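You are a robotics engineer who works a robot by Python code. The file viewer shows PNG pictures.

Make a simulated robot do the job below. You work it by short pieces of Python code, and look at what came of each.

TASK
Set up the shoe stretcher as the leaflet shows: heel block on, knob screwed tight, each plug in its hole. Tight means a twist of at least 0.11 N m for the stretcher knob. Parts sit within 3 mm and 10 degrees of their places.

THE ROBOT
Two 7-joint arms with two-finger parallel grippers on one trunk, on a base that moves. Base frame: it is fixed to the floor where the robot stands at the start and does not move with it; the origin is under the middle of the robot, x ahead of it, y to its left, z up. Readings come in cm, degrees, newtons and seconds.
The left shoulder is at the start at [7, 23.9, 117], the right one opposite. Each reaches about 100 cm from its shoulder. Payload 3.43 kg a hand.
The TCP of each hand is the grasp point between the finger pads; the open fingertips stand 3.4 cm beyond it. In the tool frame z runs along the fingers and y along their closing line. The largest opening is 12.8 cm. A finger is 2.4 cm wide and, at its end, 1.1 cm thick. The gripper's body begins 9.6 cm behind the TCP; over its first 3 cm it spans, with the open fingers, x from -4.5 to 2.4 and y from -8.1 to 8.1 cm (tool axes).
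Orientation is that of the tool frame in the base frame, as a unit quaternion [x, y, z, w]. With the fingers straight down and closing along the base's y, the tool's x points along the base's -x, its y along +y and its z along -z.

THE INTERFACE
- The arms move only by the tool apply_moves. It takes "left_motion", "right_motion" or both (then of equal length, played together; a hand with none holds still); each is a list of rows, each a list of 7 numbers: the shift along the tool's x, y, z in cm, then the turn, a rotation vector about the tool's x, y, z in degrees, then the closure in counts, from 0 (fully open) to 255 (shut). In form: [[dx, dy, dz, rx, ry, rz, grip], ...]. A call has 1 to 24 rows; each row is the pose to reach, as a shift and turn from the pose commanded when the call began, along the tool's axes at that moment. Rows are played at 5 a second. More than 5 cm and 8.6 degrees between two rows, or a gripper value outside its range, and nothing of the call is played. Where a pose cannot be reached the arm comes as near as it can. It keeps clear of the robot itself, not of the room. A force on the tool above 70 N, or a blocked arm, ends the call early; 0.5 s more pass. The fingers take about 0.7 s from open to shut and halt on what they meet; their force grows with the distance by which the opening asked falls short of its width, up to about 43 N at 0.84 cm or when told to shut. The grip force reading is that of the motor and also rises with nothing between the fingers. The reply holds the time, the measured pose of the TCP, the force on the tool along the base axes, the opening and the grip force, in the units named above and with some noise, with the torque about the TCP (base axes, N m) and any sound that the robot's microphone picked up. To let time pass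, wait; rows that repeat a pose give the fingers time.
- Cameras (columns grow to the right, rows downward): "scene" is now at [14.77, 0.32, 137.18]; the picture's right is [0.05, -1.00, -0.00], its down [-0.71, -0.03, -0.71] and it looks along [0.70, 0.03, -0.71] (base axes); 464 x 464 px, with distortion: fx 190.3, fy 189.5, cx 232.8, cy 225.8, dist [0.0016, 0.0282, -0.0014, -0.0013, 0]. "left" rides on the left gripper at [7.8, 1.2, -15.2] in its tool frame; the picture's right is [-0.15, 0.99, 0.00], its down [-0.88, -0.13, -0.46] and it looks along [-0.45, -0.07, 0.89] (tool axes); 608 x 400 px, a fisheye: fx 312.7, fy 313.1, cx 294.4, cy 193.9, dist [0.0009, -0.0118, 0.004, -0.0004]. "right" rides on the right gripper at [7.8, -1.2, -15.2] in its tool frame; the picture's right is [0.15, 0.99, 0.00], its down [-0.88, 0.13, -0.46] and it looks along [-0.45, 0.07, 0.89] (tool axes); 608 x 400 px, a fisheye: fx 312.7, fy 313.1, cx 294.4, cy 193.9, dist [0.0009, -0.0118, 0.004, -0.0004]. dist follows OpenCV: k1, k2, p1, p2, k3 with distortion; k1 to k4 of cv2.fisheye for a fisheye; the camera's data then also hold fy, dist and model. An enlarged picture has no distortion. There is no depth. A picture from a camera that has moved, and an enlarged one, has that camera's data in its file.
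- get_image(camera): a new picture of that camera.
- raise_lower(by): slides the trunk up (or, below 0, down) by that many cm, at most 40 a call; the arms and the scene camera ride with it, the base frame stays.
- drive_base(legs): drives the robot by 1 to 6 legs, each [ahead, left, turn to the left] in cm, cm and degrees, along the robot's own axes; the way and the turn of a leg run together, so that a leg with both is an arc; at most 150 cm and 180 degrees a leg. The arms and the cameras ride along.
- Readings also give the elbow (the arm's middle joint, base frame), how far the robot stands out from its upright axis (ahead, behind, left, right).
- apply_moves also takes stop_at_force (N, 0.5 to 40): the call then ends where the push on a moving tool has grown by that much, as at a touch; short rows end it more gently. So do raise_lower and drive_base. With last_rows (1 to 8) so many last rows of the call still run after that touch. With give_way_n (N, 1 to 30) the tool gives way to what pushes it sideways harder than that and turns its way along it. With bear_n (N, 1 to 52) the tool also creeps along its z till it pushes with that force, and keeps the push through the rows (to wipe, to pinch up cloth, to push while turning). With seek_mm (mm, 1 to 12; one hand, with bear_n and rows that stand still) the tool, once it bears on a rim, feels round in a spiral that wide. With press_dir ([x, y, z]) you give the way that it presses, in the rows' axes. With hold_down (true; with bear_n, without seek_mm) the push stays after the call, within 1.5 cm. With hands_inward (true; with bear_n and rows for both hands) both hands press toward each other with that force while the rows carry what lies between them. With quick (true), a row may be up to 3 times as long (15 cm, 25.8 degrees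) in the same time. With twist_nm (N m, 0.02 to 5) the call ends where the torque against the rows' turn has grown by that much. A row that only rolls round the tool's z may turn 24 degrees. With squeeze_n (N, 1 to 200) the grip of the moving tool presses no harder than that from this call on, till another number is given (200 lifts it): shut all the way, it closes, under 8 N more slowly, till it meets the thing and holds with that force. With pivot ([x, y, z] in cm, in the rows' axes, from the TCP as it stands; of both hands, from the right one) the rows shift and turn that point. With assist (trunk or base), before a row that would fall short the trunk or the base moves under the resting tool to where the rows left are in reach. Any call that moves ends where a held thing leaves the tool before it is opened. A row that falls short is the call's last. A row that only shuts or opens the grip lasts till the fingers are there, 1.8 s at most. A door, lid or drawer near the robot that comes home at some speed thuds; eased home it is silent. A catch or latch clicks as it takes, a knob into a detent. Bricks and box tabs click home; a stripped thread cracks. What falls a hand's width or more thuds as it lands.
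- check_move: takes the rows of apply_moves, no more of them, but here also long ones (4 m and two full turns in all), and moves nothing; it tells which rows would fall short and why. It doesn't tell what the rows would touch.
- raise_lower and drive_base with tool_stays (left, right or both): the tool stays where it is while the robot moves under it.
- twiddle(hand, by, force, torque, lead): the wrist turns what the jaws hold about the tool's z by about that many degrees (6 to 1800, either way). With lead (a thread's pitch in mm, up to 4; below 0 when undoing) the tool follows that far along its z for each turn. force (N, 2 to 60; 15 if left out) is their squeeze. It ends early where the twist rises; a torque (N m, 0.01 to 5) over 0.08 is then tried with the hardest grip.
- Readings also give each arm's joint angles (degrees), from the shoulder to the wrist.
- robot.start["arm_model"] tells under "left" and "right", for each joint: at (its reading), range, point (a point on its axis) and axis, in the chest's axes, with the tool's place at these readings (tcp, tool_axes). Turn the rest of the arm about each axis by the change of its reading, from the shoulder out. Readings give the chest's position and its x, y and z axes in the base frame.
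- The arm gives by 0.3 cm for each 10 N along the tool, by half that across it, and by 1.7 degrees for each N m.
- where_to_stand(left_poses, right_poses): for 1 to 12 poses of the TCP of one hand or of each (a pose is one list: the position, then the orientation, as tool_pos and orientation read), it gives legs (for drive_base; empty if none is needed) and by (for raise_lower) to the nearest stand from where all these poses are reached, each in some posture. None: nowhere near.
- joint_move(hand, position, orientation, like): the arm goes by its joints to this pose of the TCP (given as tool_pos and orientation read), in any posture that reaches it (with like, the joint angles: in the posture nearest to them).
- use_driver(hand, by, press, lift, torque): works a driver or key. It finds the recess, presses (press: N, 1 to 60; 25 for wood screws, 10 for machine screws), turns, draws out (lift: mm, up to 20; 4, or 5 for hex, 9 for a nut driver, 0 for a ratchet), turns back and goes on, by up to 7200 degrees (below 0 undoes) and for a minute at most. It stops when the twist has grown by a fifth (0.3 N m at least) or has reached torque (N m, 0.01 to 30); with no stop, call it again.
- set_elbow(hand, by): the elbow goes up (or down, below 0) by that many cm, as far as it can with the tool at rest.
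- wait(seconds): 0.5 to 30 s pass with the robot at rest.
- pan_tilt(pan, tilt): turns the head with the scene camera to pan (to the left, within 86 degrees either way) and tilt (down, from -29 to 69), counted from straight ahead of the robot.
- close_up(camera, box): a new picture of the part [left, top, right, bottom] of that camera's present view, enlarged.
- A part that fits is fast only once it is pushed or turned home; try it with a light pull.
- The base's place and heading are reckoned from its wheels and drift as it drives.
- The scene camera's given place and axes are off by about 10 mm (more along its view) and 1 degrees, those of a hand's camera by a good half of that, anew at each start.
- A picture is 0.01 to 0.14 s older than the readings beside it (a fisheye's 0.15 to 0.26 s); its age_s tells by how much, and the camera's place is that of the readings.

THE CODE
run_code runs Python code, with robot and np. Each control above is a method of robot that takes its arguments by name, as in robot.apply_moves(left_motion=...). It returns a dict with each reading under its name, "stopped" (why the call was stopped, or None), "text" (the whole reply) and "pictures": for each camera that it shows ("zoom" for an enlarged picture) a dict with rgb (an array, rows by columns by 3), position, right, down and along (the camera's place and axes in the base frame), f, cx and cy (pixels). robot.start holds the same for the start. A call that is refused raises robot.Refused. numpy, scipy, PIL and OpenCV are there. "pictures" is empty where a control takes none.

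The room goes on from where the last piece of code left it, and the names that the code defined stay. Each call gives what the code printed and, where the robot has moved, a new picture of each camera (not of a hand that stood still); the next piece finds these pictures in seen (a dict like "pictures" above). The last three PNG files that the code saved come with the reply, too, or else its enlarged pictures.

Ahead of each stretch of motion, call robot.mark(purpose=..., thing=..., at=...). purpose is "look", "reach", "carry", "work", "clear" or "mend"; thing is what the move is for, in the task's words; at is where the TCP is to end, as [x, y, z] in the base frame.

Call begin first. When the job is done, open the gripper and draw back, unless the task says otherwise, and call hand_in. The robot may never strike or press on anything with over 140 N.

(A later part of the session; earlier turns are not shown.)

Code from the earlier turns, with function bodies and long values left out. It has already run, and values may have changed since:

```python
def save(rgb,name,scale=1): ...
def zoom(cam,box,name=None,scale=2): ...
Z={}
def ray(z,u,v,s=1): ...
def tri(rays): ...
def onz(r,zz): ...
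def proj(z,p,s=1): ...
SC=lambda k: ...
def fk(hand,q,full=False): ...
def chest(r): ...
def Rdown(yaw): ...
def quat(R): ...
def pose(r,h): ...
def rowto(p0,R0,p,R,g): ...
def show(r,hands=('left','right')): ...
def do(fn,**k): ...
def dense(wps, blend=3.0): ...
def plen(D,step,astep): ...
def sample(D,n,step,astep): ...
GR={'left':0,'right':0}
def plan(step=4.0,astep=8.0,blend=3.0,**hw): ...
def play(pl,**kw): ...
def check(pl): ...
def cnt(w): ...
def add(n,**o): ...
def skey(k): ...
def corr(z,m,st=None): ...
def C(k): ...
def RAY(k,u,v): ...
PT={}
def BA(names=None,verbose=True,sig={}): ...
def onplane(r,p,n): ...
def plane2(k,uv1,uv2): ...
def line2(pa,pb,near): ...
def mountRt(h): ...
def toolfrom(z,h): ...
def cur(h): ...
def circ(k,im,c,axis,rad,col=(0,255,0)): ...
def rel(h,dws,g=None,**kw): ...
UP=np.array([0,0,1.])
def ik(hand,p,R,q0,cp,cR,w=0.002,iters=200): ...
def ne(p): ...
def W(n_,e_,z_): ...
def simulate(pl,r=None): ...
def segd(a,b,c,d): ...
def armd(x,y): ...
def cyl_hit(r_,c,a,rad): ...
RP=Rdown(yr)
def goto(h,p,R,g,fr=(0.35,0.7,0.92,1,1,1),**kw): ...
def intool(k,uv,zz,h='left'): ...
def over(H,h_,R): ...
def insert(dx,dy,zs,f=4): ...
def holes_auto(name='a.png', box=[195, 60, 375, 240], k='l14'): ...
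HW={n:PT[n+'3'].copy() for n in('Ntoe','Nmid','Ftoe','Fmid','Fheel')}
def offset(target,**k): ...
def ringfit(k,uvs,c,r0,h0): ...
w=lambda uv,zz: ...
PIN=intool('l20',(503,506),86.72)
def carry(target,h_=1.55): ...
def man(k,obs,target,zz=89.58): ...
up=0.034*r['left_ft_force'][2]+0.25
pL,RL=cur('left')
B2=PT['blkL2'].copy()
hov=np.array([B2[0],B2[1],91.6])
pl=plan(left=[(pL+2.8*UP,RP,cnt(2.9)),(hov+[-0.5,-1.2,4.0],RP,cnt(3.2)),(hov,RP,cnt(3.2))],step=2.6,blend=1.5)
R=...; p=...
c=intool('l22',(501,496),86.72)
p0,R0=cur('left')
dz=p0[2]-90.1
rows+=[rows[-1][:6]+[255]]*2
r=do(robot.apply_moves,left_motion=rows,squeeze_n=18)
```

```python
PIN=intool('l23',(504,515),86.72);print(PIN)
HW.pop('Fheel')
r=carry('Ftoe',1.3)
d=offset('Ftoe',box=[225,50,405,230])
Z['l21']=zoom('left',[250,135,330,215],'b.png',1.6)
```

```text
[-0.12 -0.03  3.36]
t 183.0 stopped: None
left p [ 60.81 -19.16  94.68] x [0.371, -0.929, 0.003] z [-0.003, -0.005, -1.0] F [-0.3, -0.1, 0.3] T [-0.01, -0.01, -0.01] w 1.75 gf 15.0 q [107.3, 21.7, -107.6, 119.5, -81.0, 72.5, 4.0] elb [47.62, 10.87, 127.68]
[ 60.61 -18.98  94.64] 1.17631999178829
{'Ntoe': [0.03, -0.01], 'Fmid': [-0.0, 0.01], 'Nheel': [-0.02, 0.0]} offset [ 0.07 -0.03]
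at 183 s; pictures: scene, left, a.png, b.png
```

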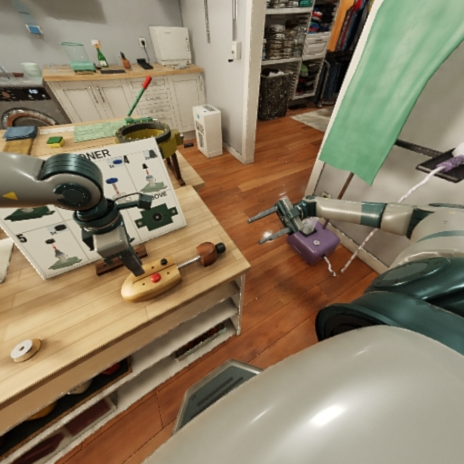

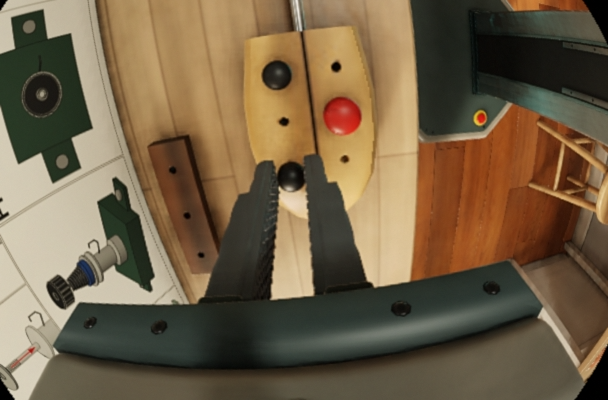

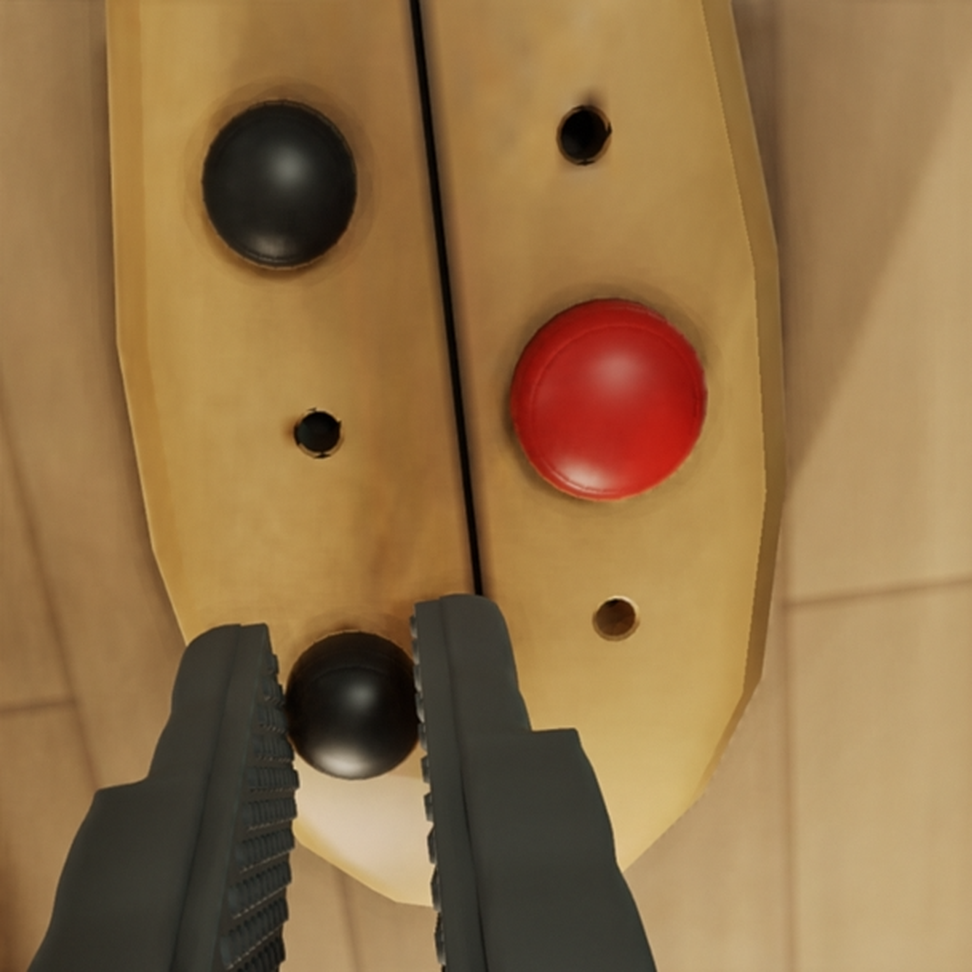

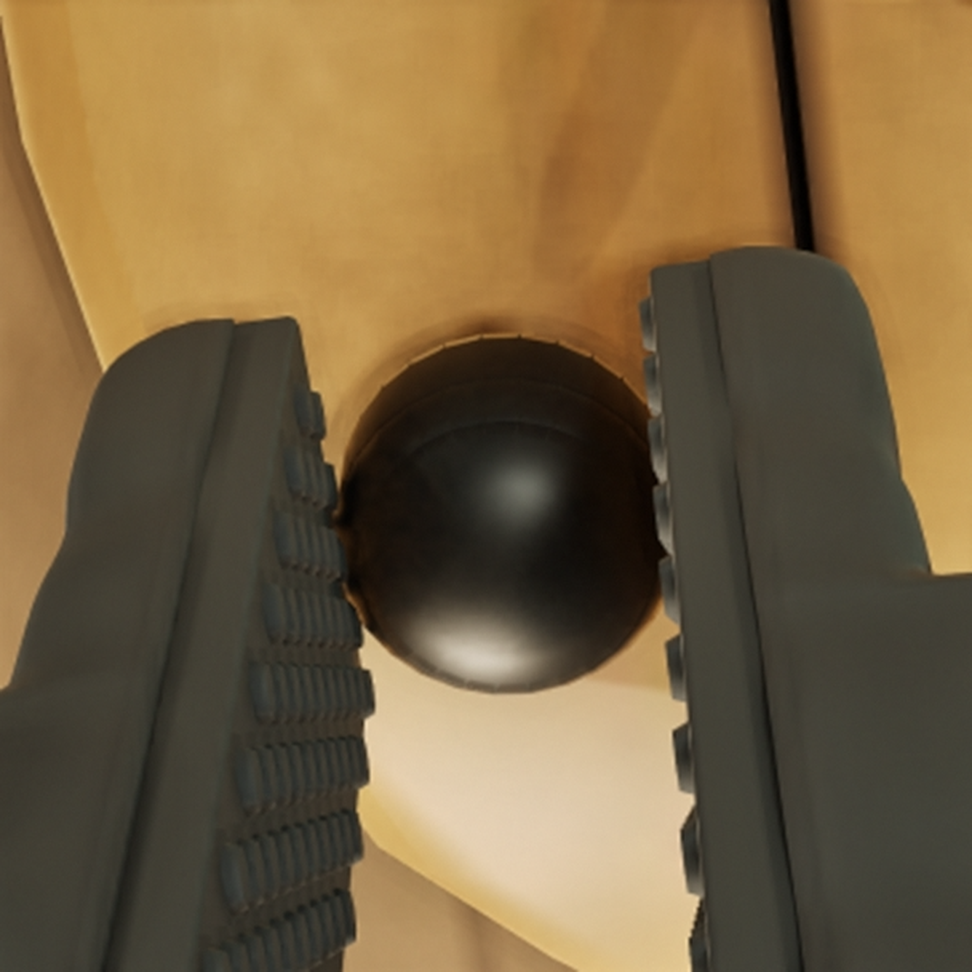

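```python
obs=dict(Fmid=(318,433),Ntoe=(616,619),Nheel=(584,134))
d=man('l14',obs,'Ftoe');d=man('l14',obs,'Ftoe',89.48)
robot.mark(purpose='work',thing='second black plug',at=(cur('left')[0]-1.35*UP).tolist())
r=insert(0.5*d[0],0.8*d[1],[0.1,0.25,0.4,0.55,0.7,0.85,1.0,1.13,1.26,1.38,1.48,1.56],f=6)
d=offset('Ftoe',box=[225,50,405,230])
```

```text
scale 0.9967 yaw 0.21 offset [ 0.08 -0.03]
scale 1.0016 yaw 0.21 offset [ 0.04 -0.03]
t 185.5 stopped: None
left p [ 60.64 -19.22  93.44] x [0.371, -0.929, 0.002] z [-0.002, -0.003, -1.0] F [1.3, -0.7, 2.7] T [-0.03, -0.02, 0.0] w 1.75 gf 15.1 q [106.0, 21.5, -108.3, 119.5, -82.7, 71.9, 4.4] elb [47.42, 10.73, 127.32]
F [0.5, -1.8, 3.5] p [ 60.72 -19.06  93.45] base above top -0.007832486855278376
{'Ntoe': [-0.01, 0.01], 'Fmid': [0.0, -0.03], 'Nheel': [0.01, 0.01]} offset [-0.   -0.03]
at 186 s; pictures: scene, left, a.png
```

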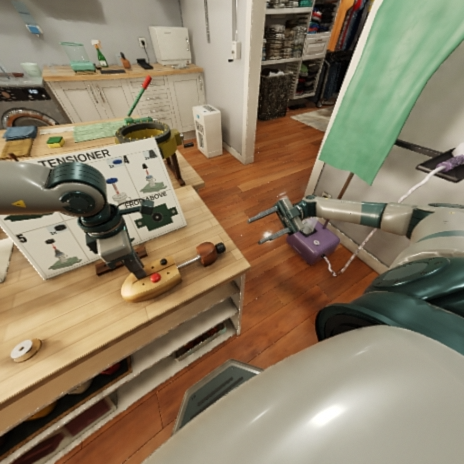

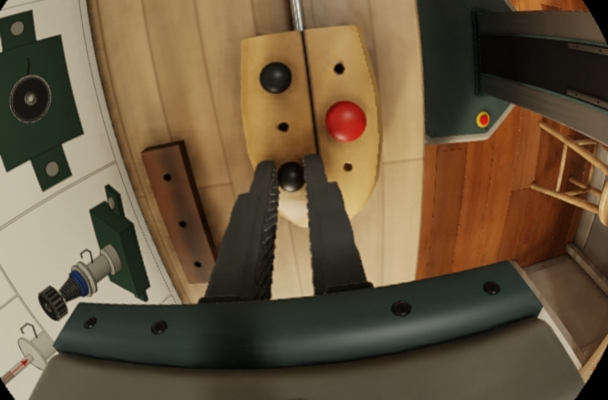

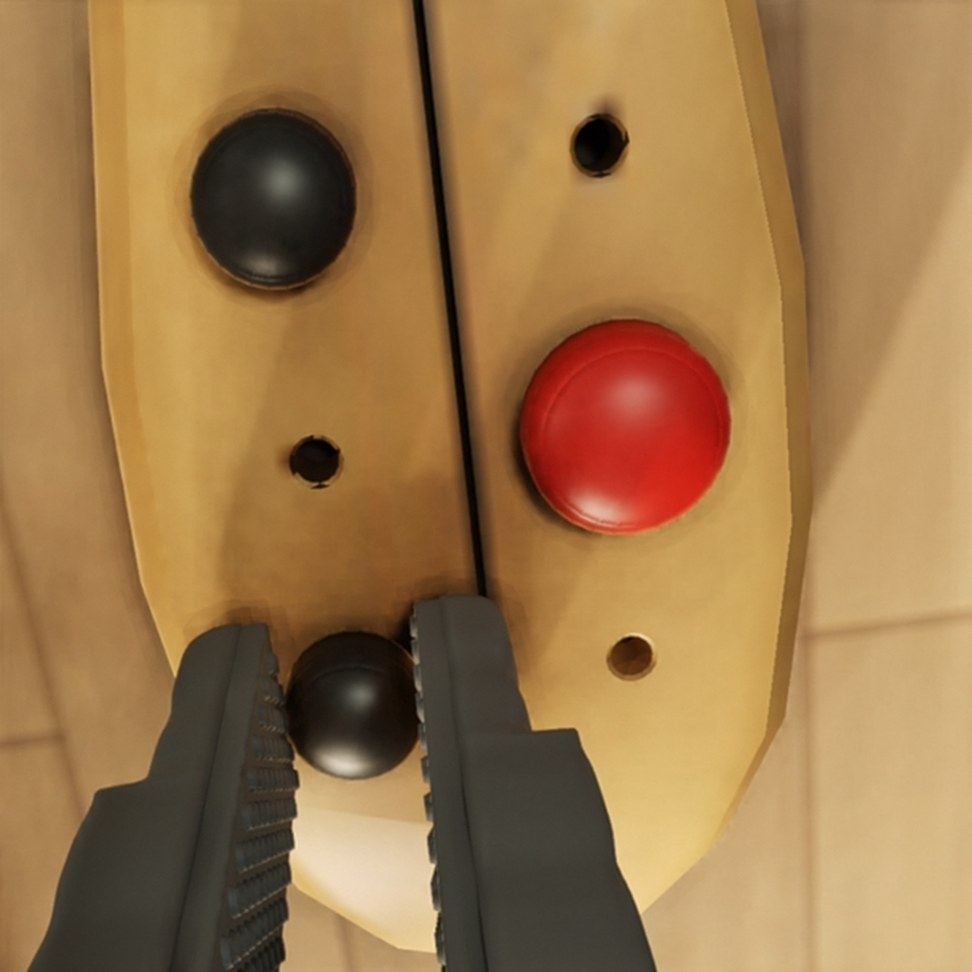

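```python
r=do(robot.apply_moves,left_motion=[[0,0,0.05,0,0,0,255]]*4,bear_n=10);p,R=cur('left');print(r['left_ft_force'],p,(p+R@PIN)[2]-0.5-89.6)
up=0.03*r['left_ft_force'][2]
robot.mark(purpose='clear',thing='shoe stretcher',at=W(46,27,105).tolist())
r=do(robot.apply_moves,left_motion=[[0,0,-up,0,0,0,255],[0,0,-up,0,0,0,cnt(2.9)],[0,0,-up,0,0,0,cnt(2.9)],[0,0,-up,0,0,0,cnt(2.9)]]);GR['left']=cnt(2.9);print(r['left_width'])
pL,RL=cur('left')
pl=plan(left=[(pL+4*UP,RP,cnt(2.9)),(W(46,31,105),RP,0)],step=3,blend=2);pl['left']+=[pl['left'][-1]]
r=play(pl);show(r)
Z['s40']=zoom('scene',[110,215,240,320],'a.png')
Z['s41']=zoom('scene',[128,250,178,300],'b.png')
Z['s42']=zoom('scene',[185,228,235,278],'c.png')
```

```text
[-0.7, -1.1, 10.5] [ 60.73 -19.06  93.45] -0.009832102769891549
2.86
t 190.6 stopped: None
left p [ 54.15 -12.24 105.03] x [0.371, -0.929, -0.004] z [-0.006, 0.002, -1.0] F [0.6, 0.1, 0.3] T [0.0, -0.02, 0.01] w 12.78 gf 0.1 q [117.1, 35.7, -101.5, 128.0, -69.5, 80.8, -1.6] elb [37.85, 17.16, 133.11]
right p [ 73.53 -56.17  87.61] x [0.435, 0.184, -0.882] z [-0.371, 0.929, 0.011] F [-0.4, 0.6, -0.1] T [0.02, -0.02, 0.0] w 6.93 gf 0.1 q [21.3, 69.2, -46.3, 88.4, -14.1, 77.0, 38.1] elb [55.34, -93.66, 101.47]
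at 191 s; pictures: scene, left, a.png, b.png, c.png
```

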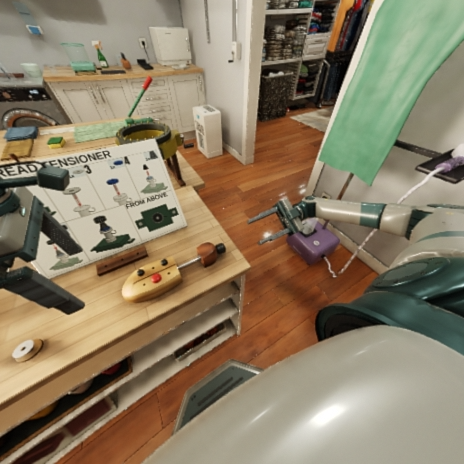

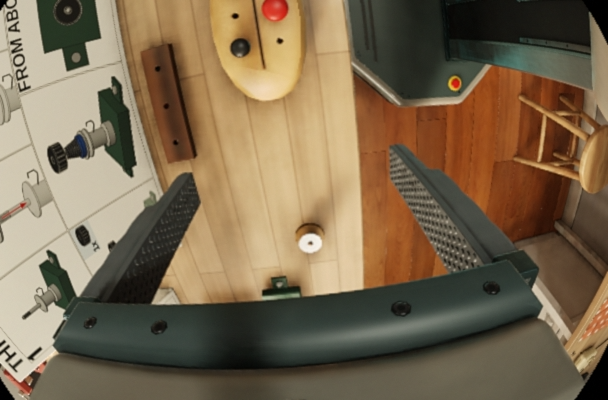

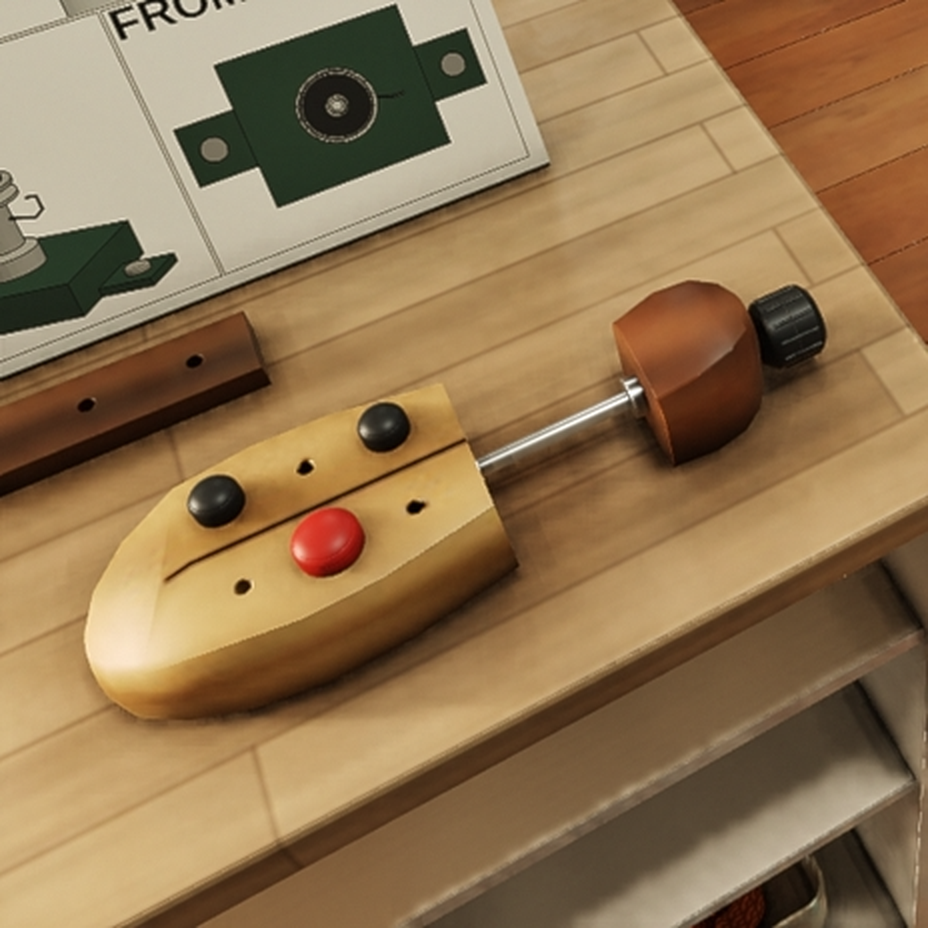

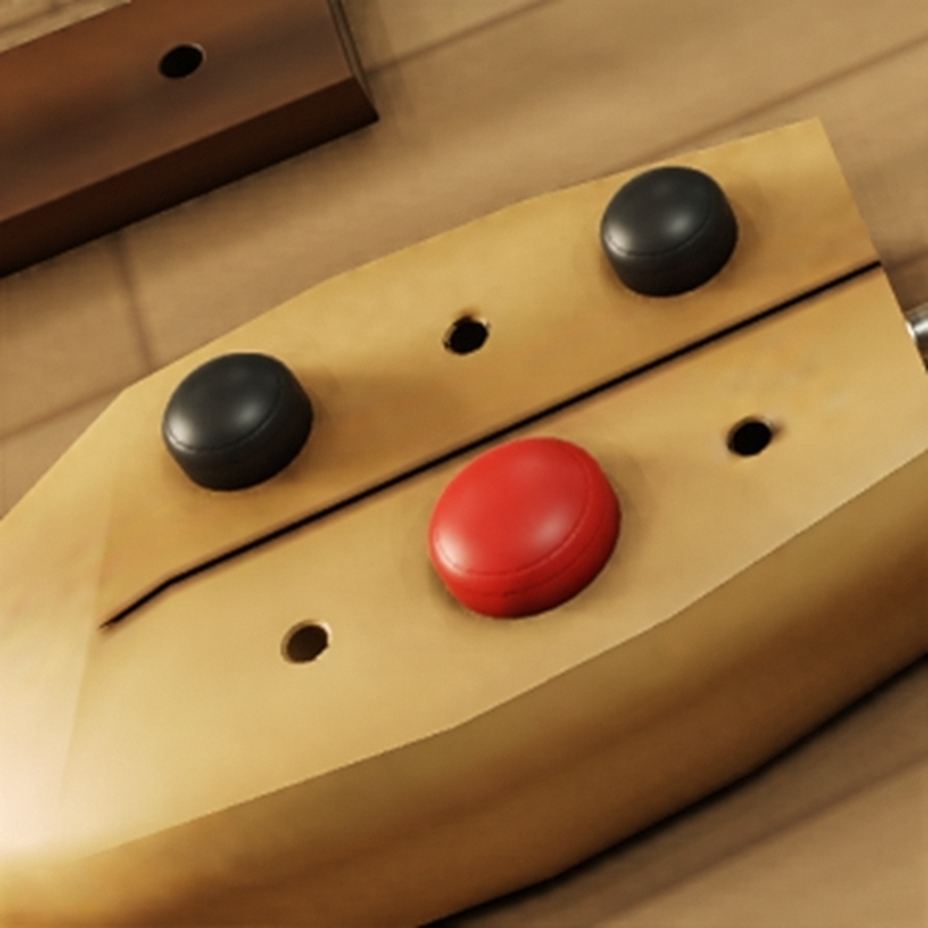

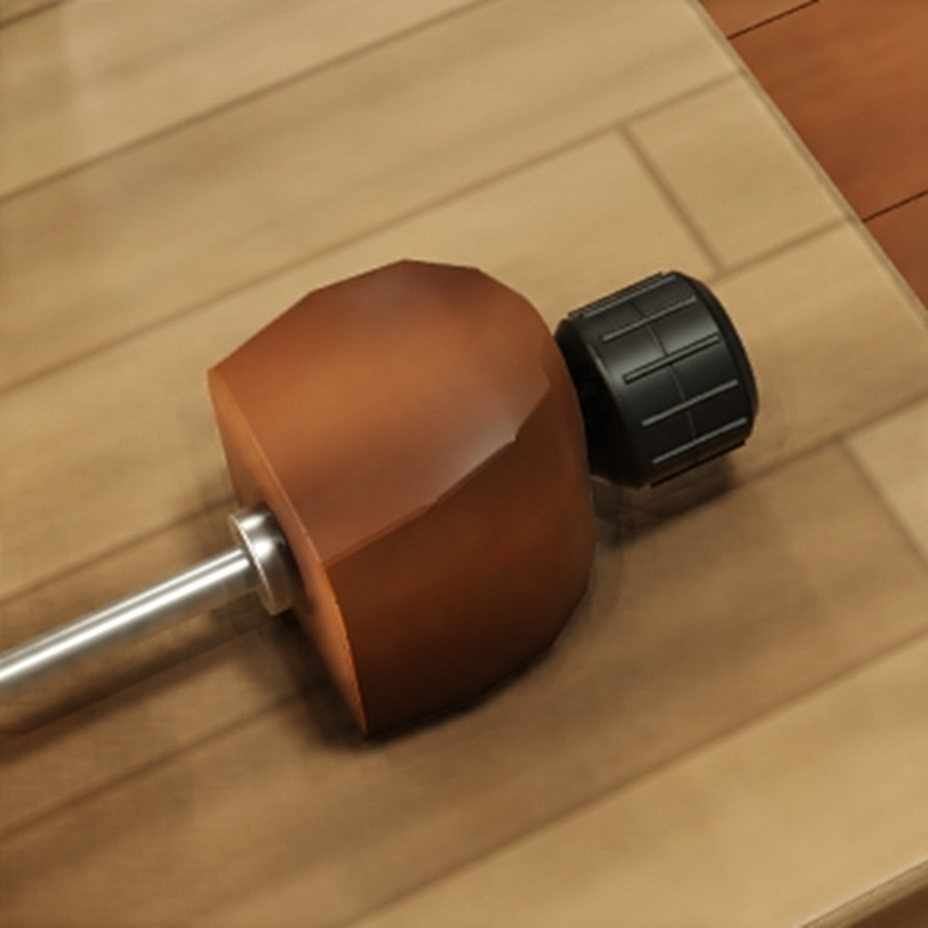

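Request:
hand_in()

```text
Handed in.
```

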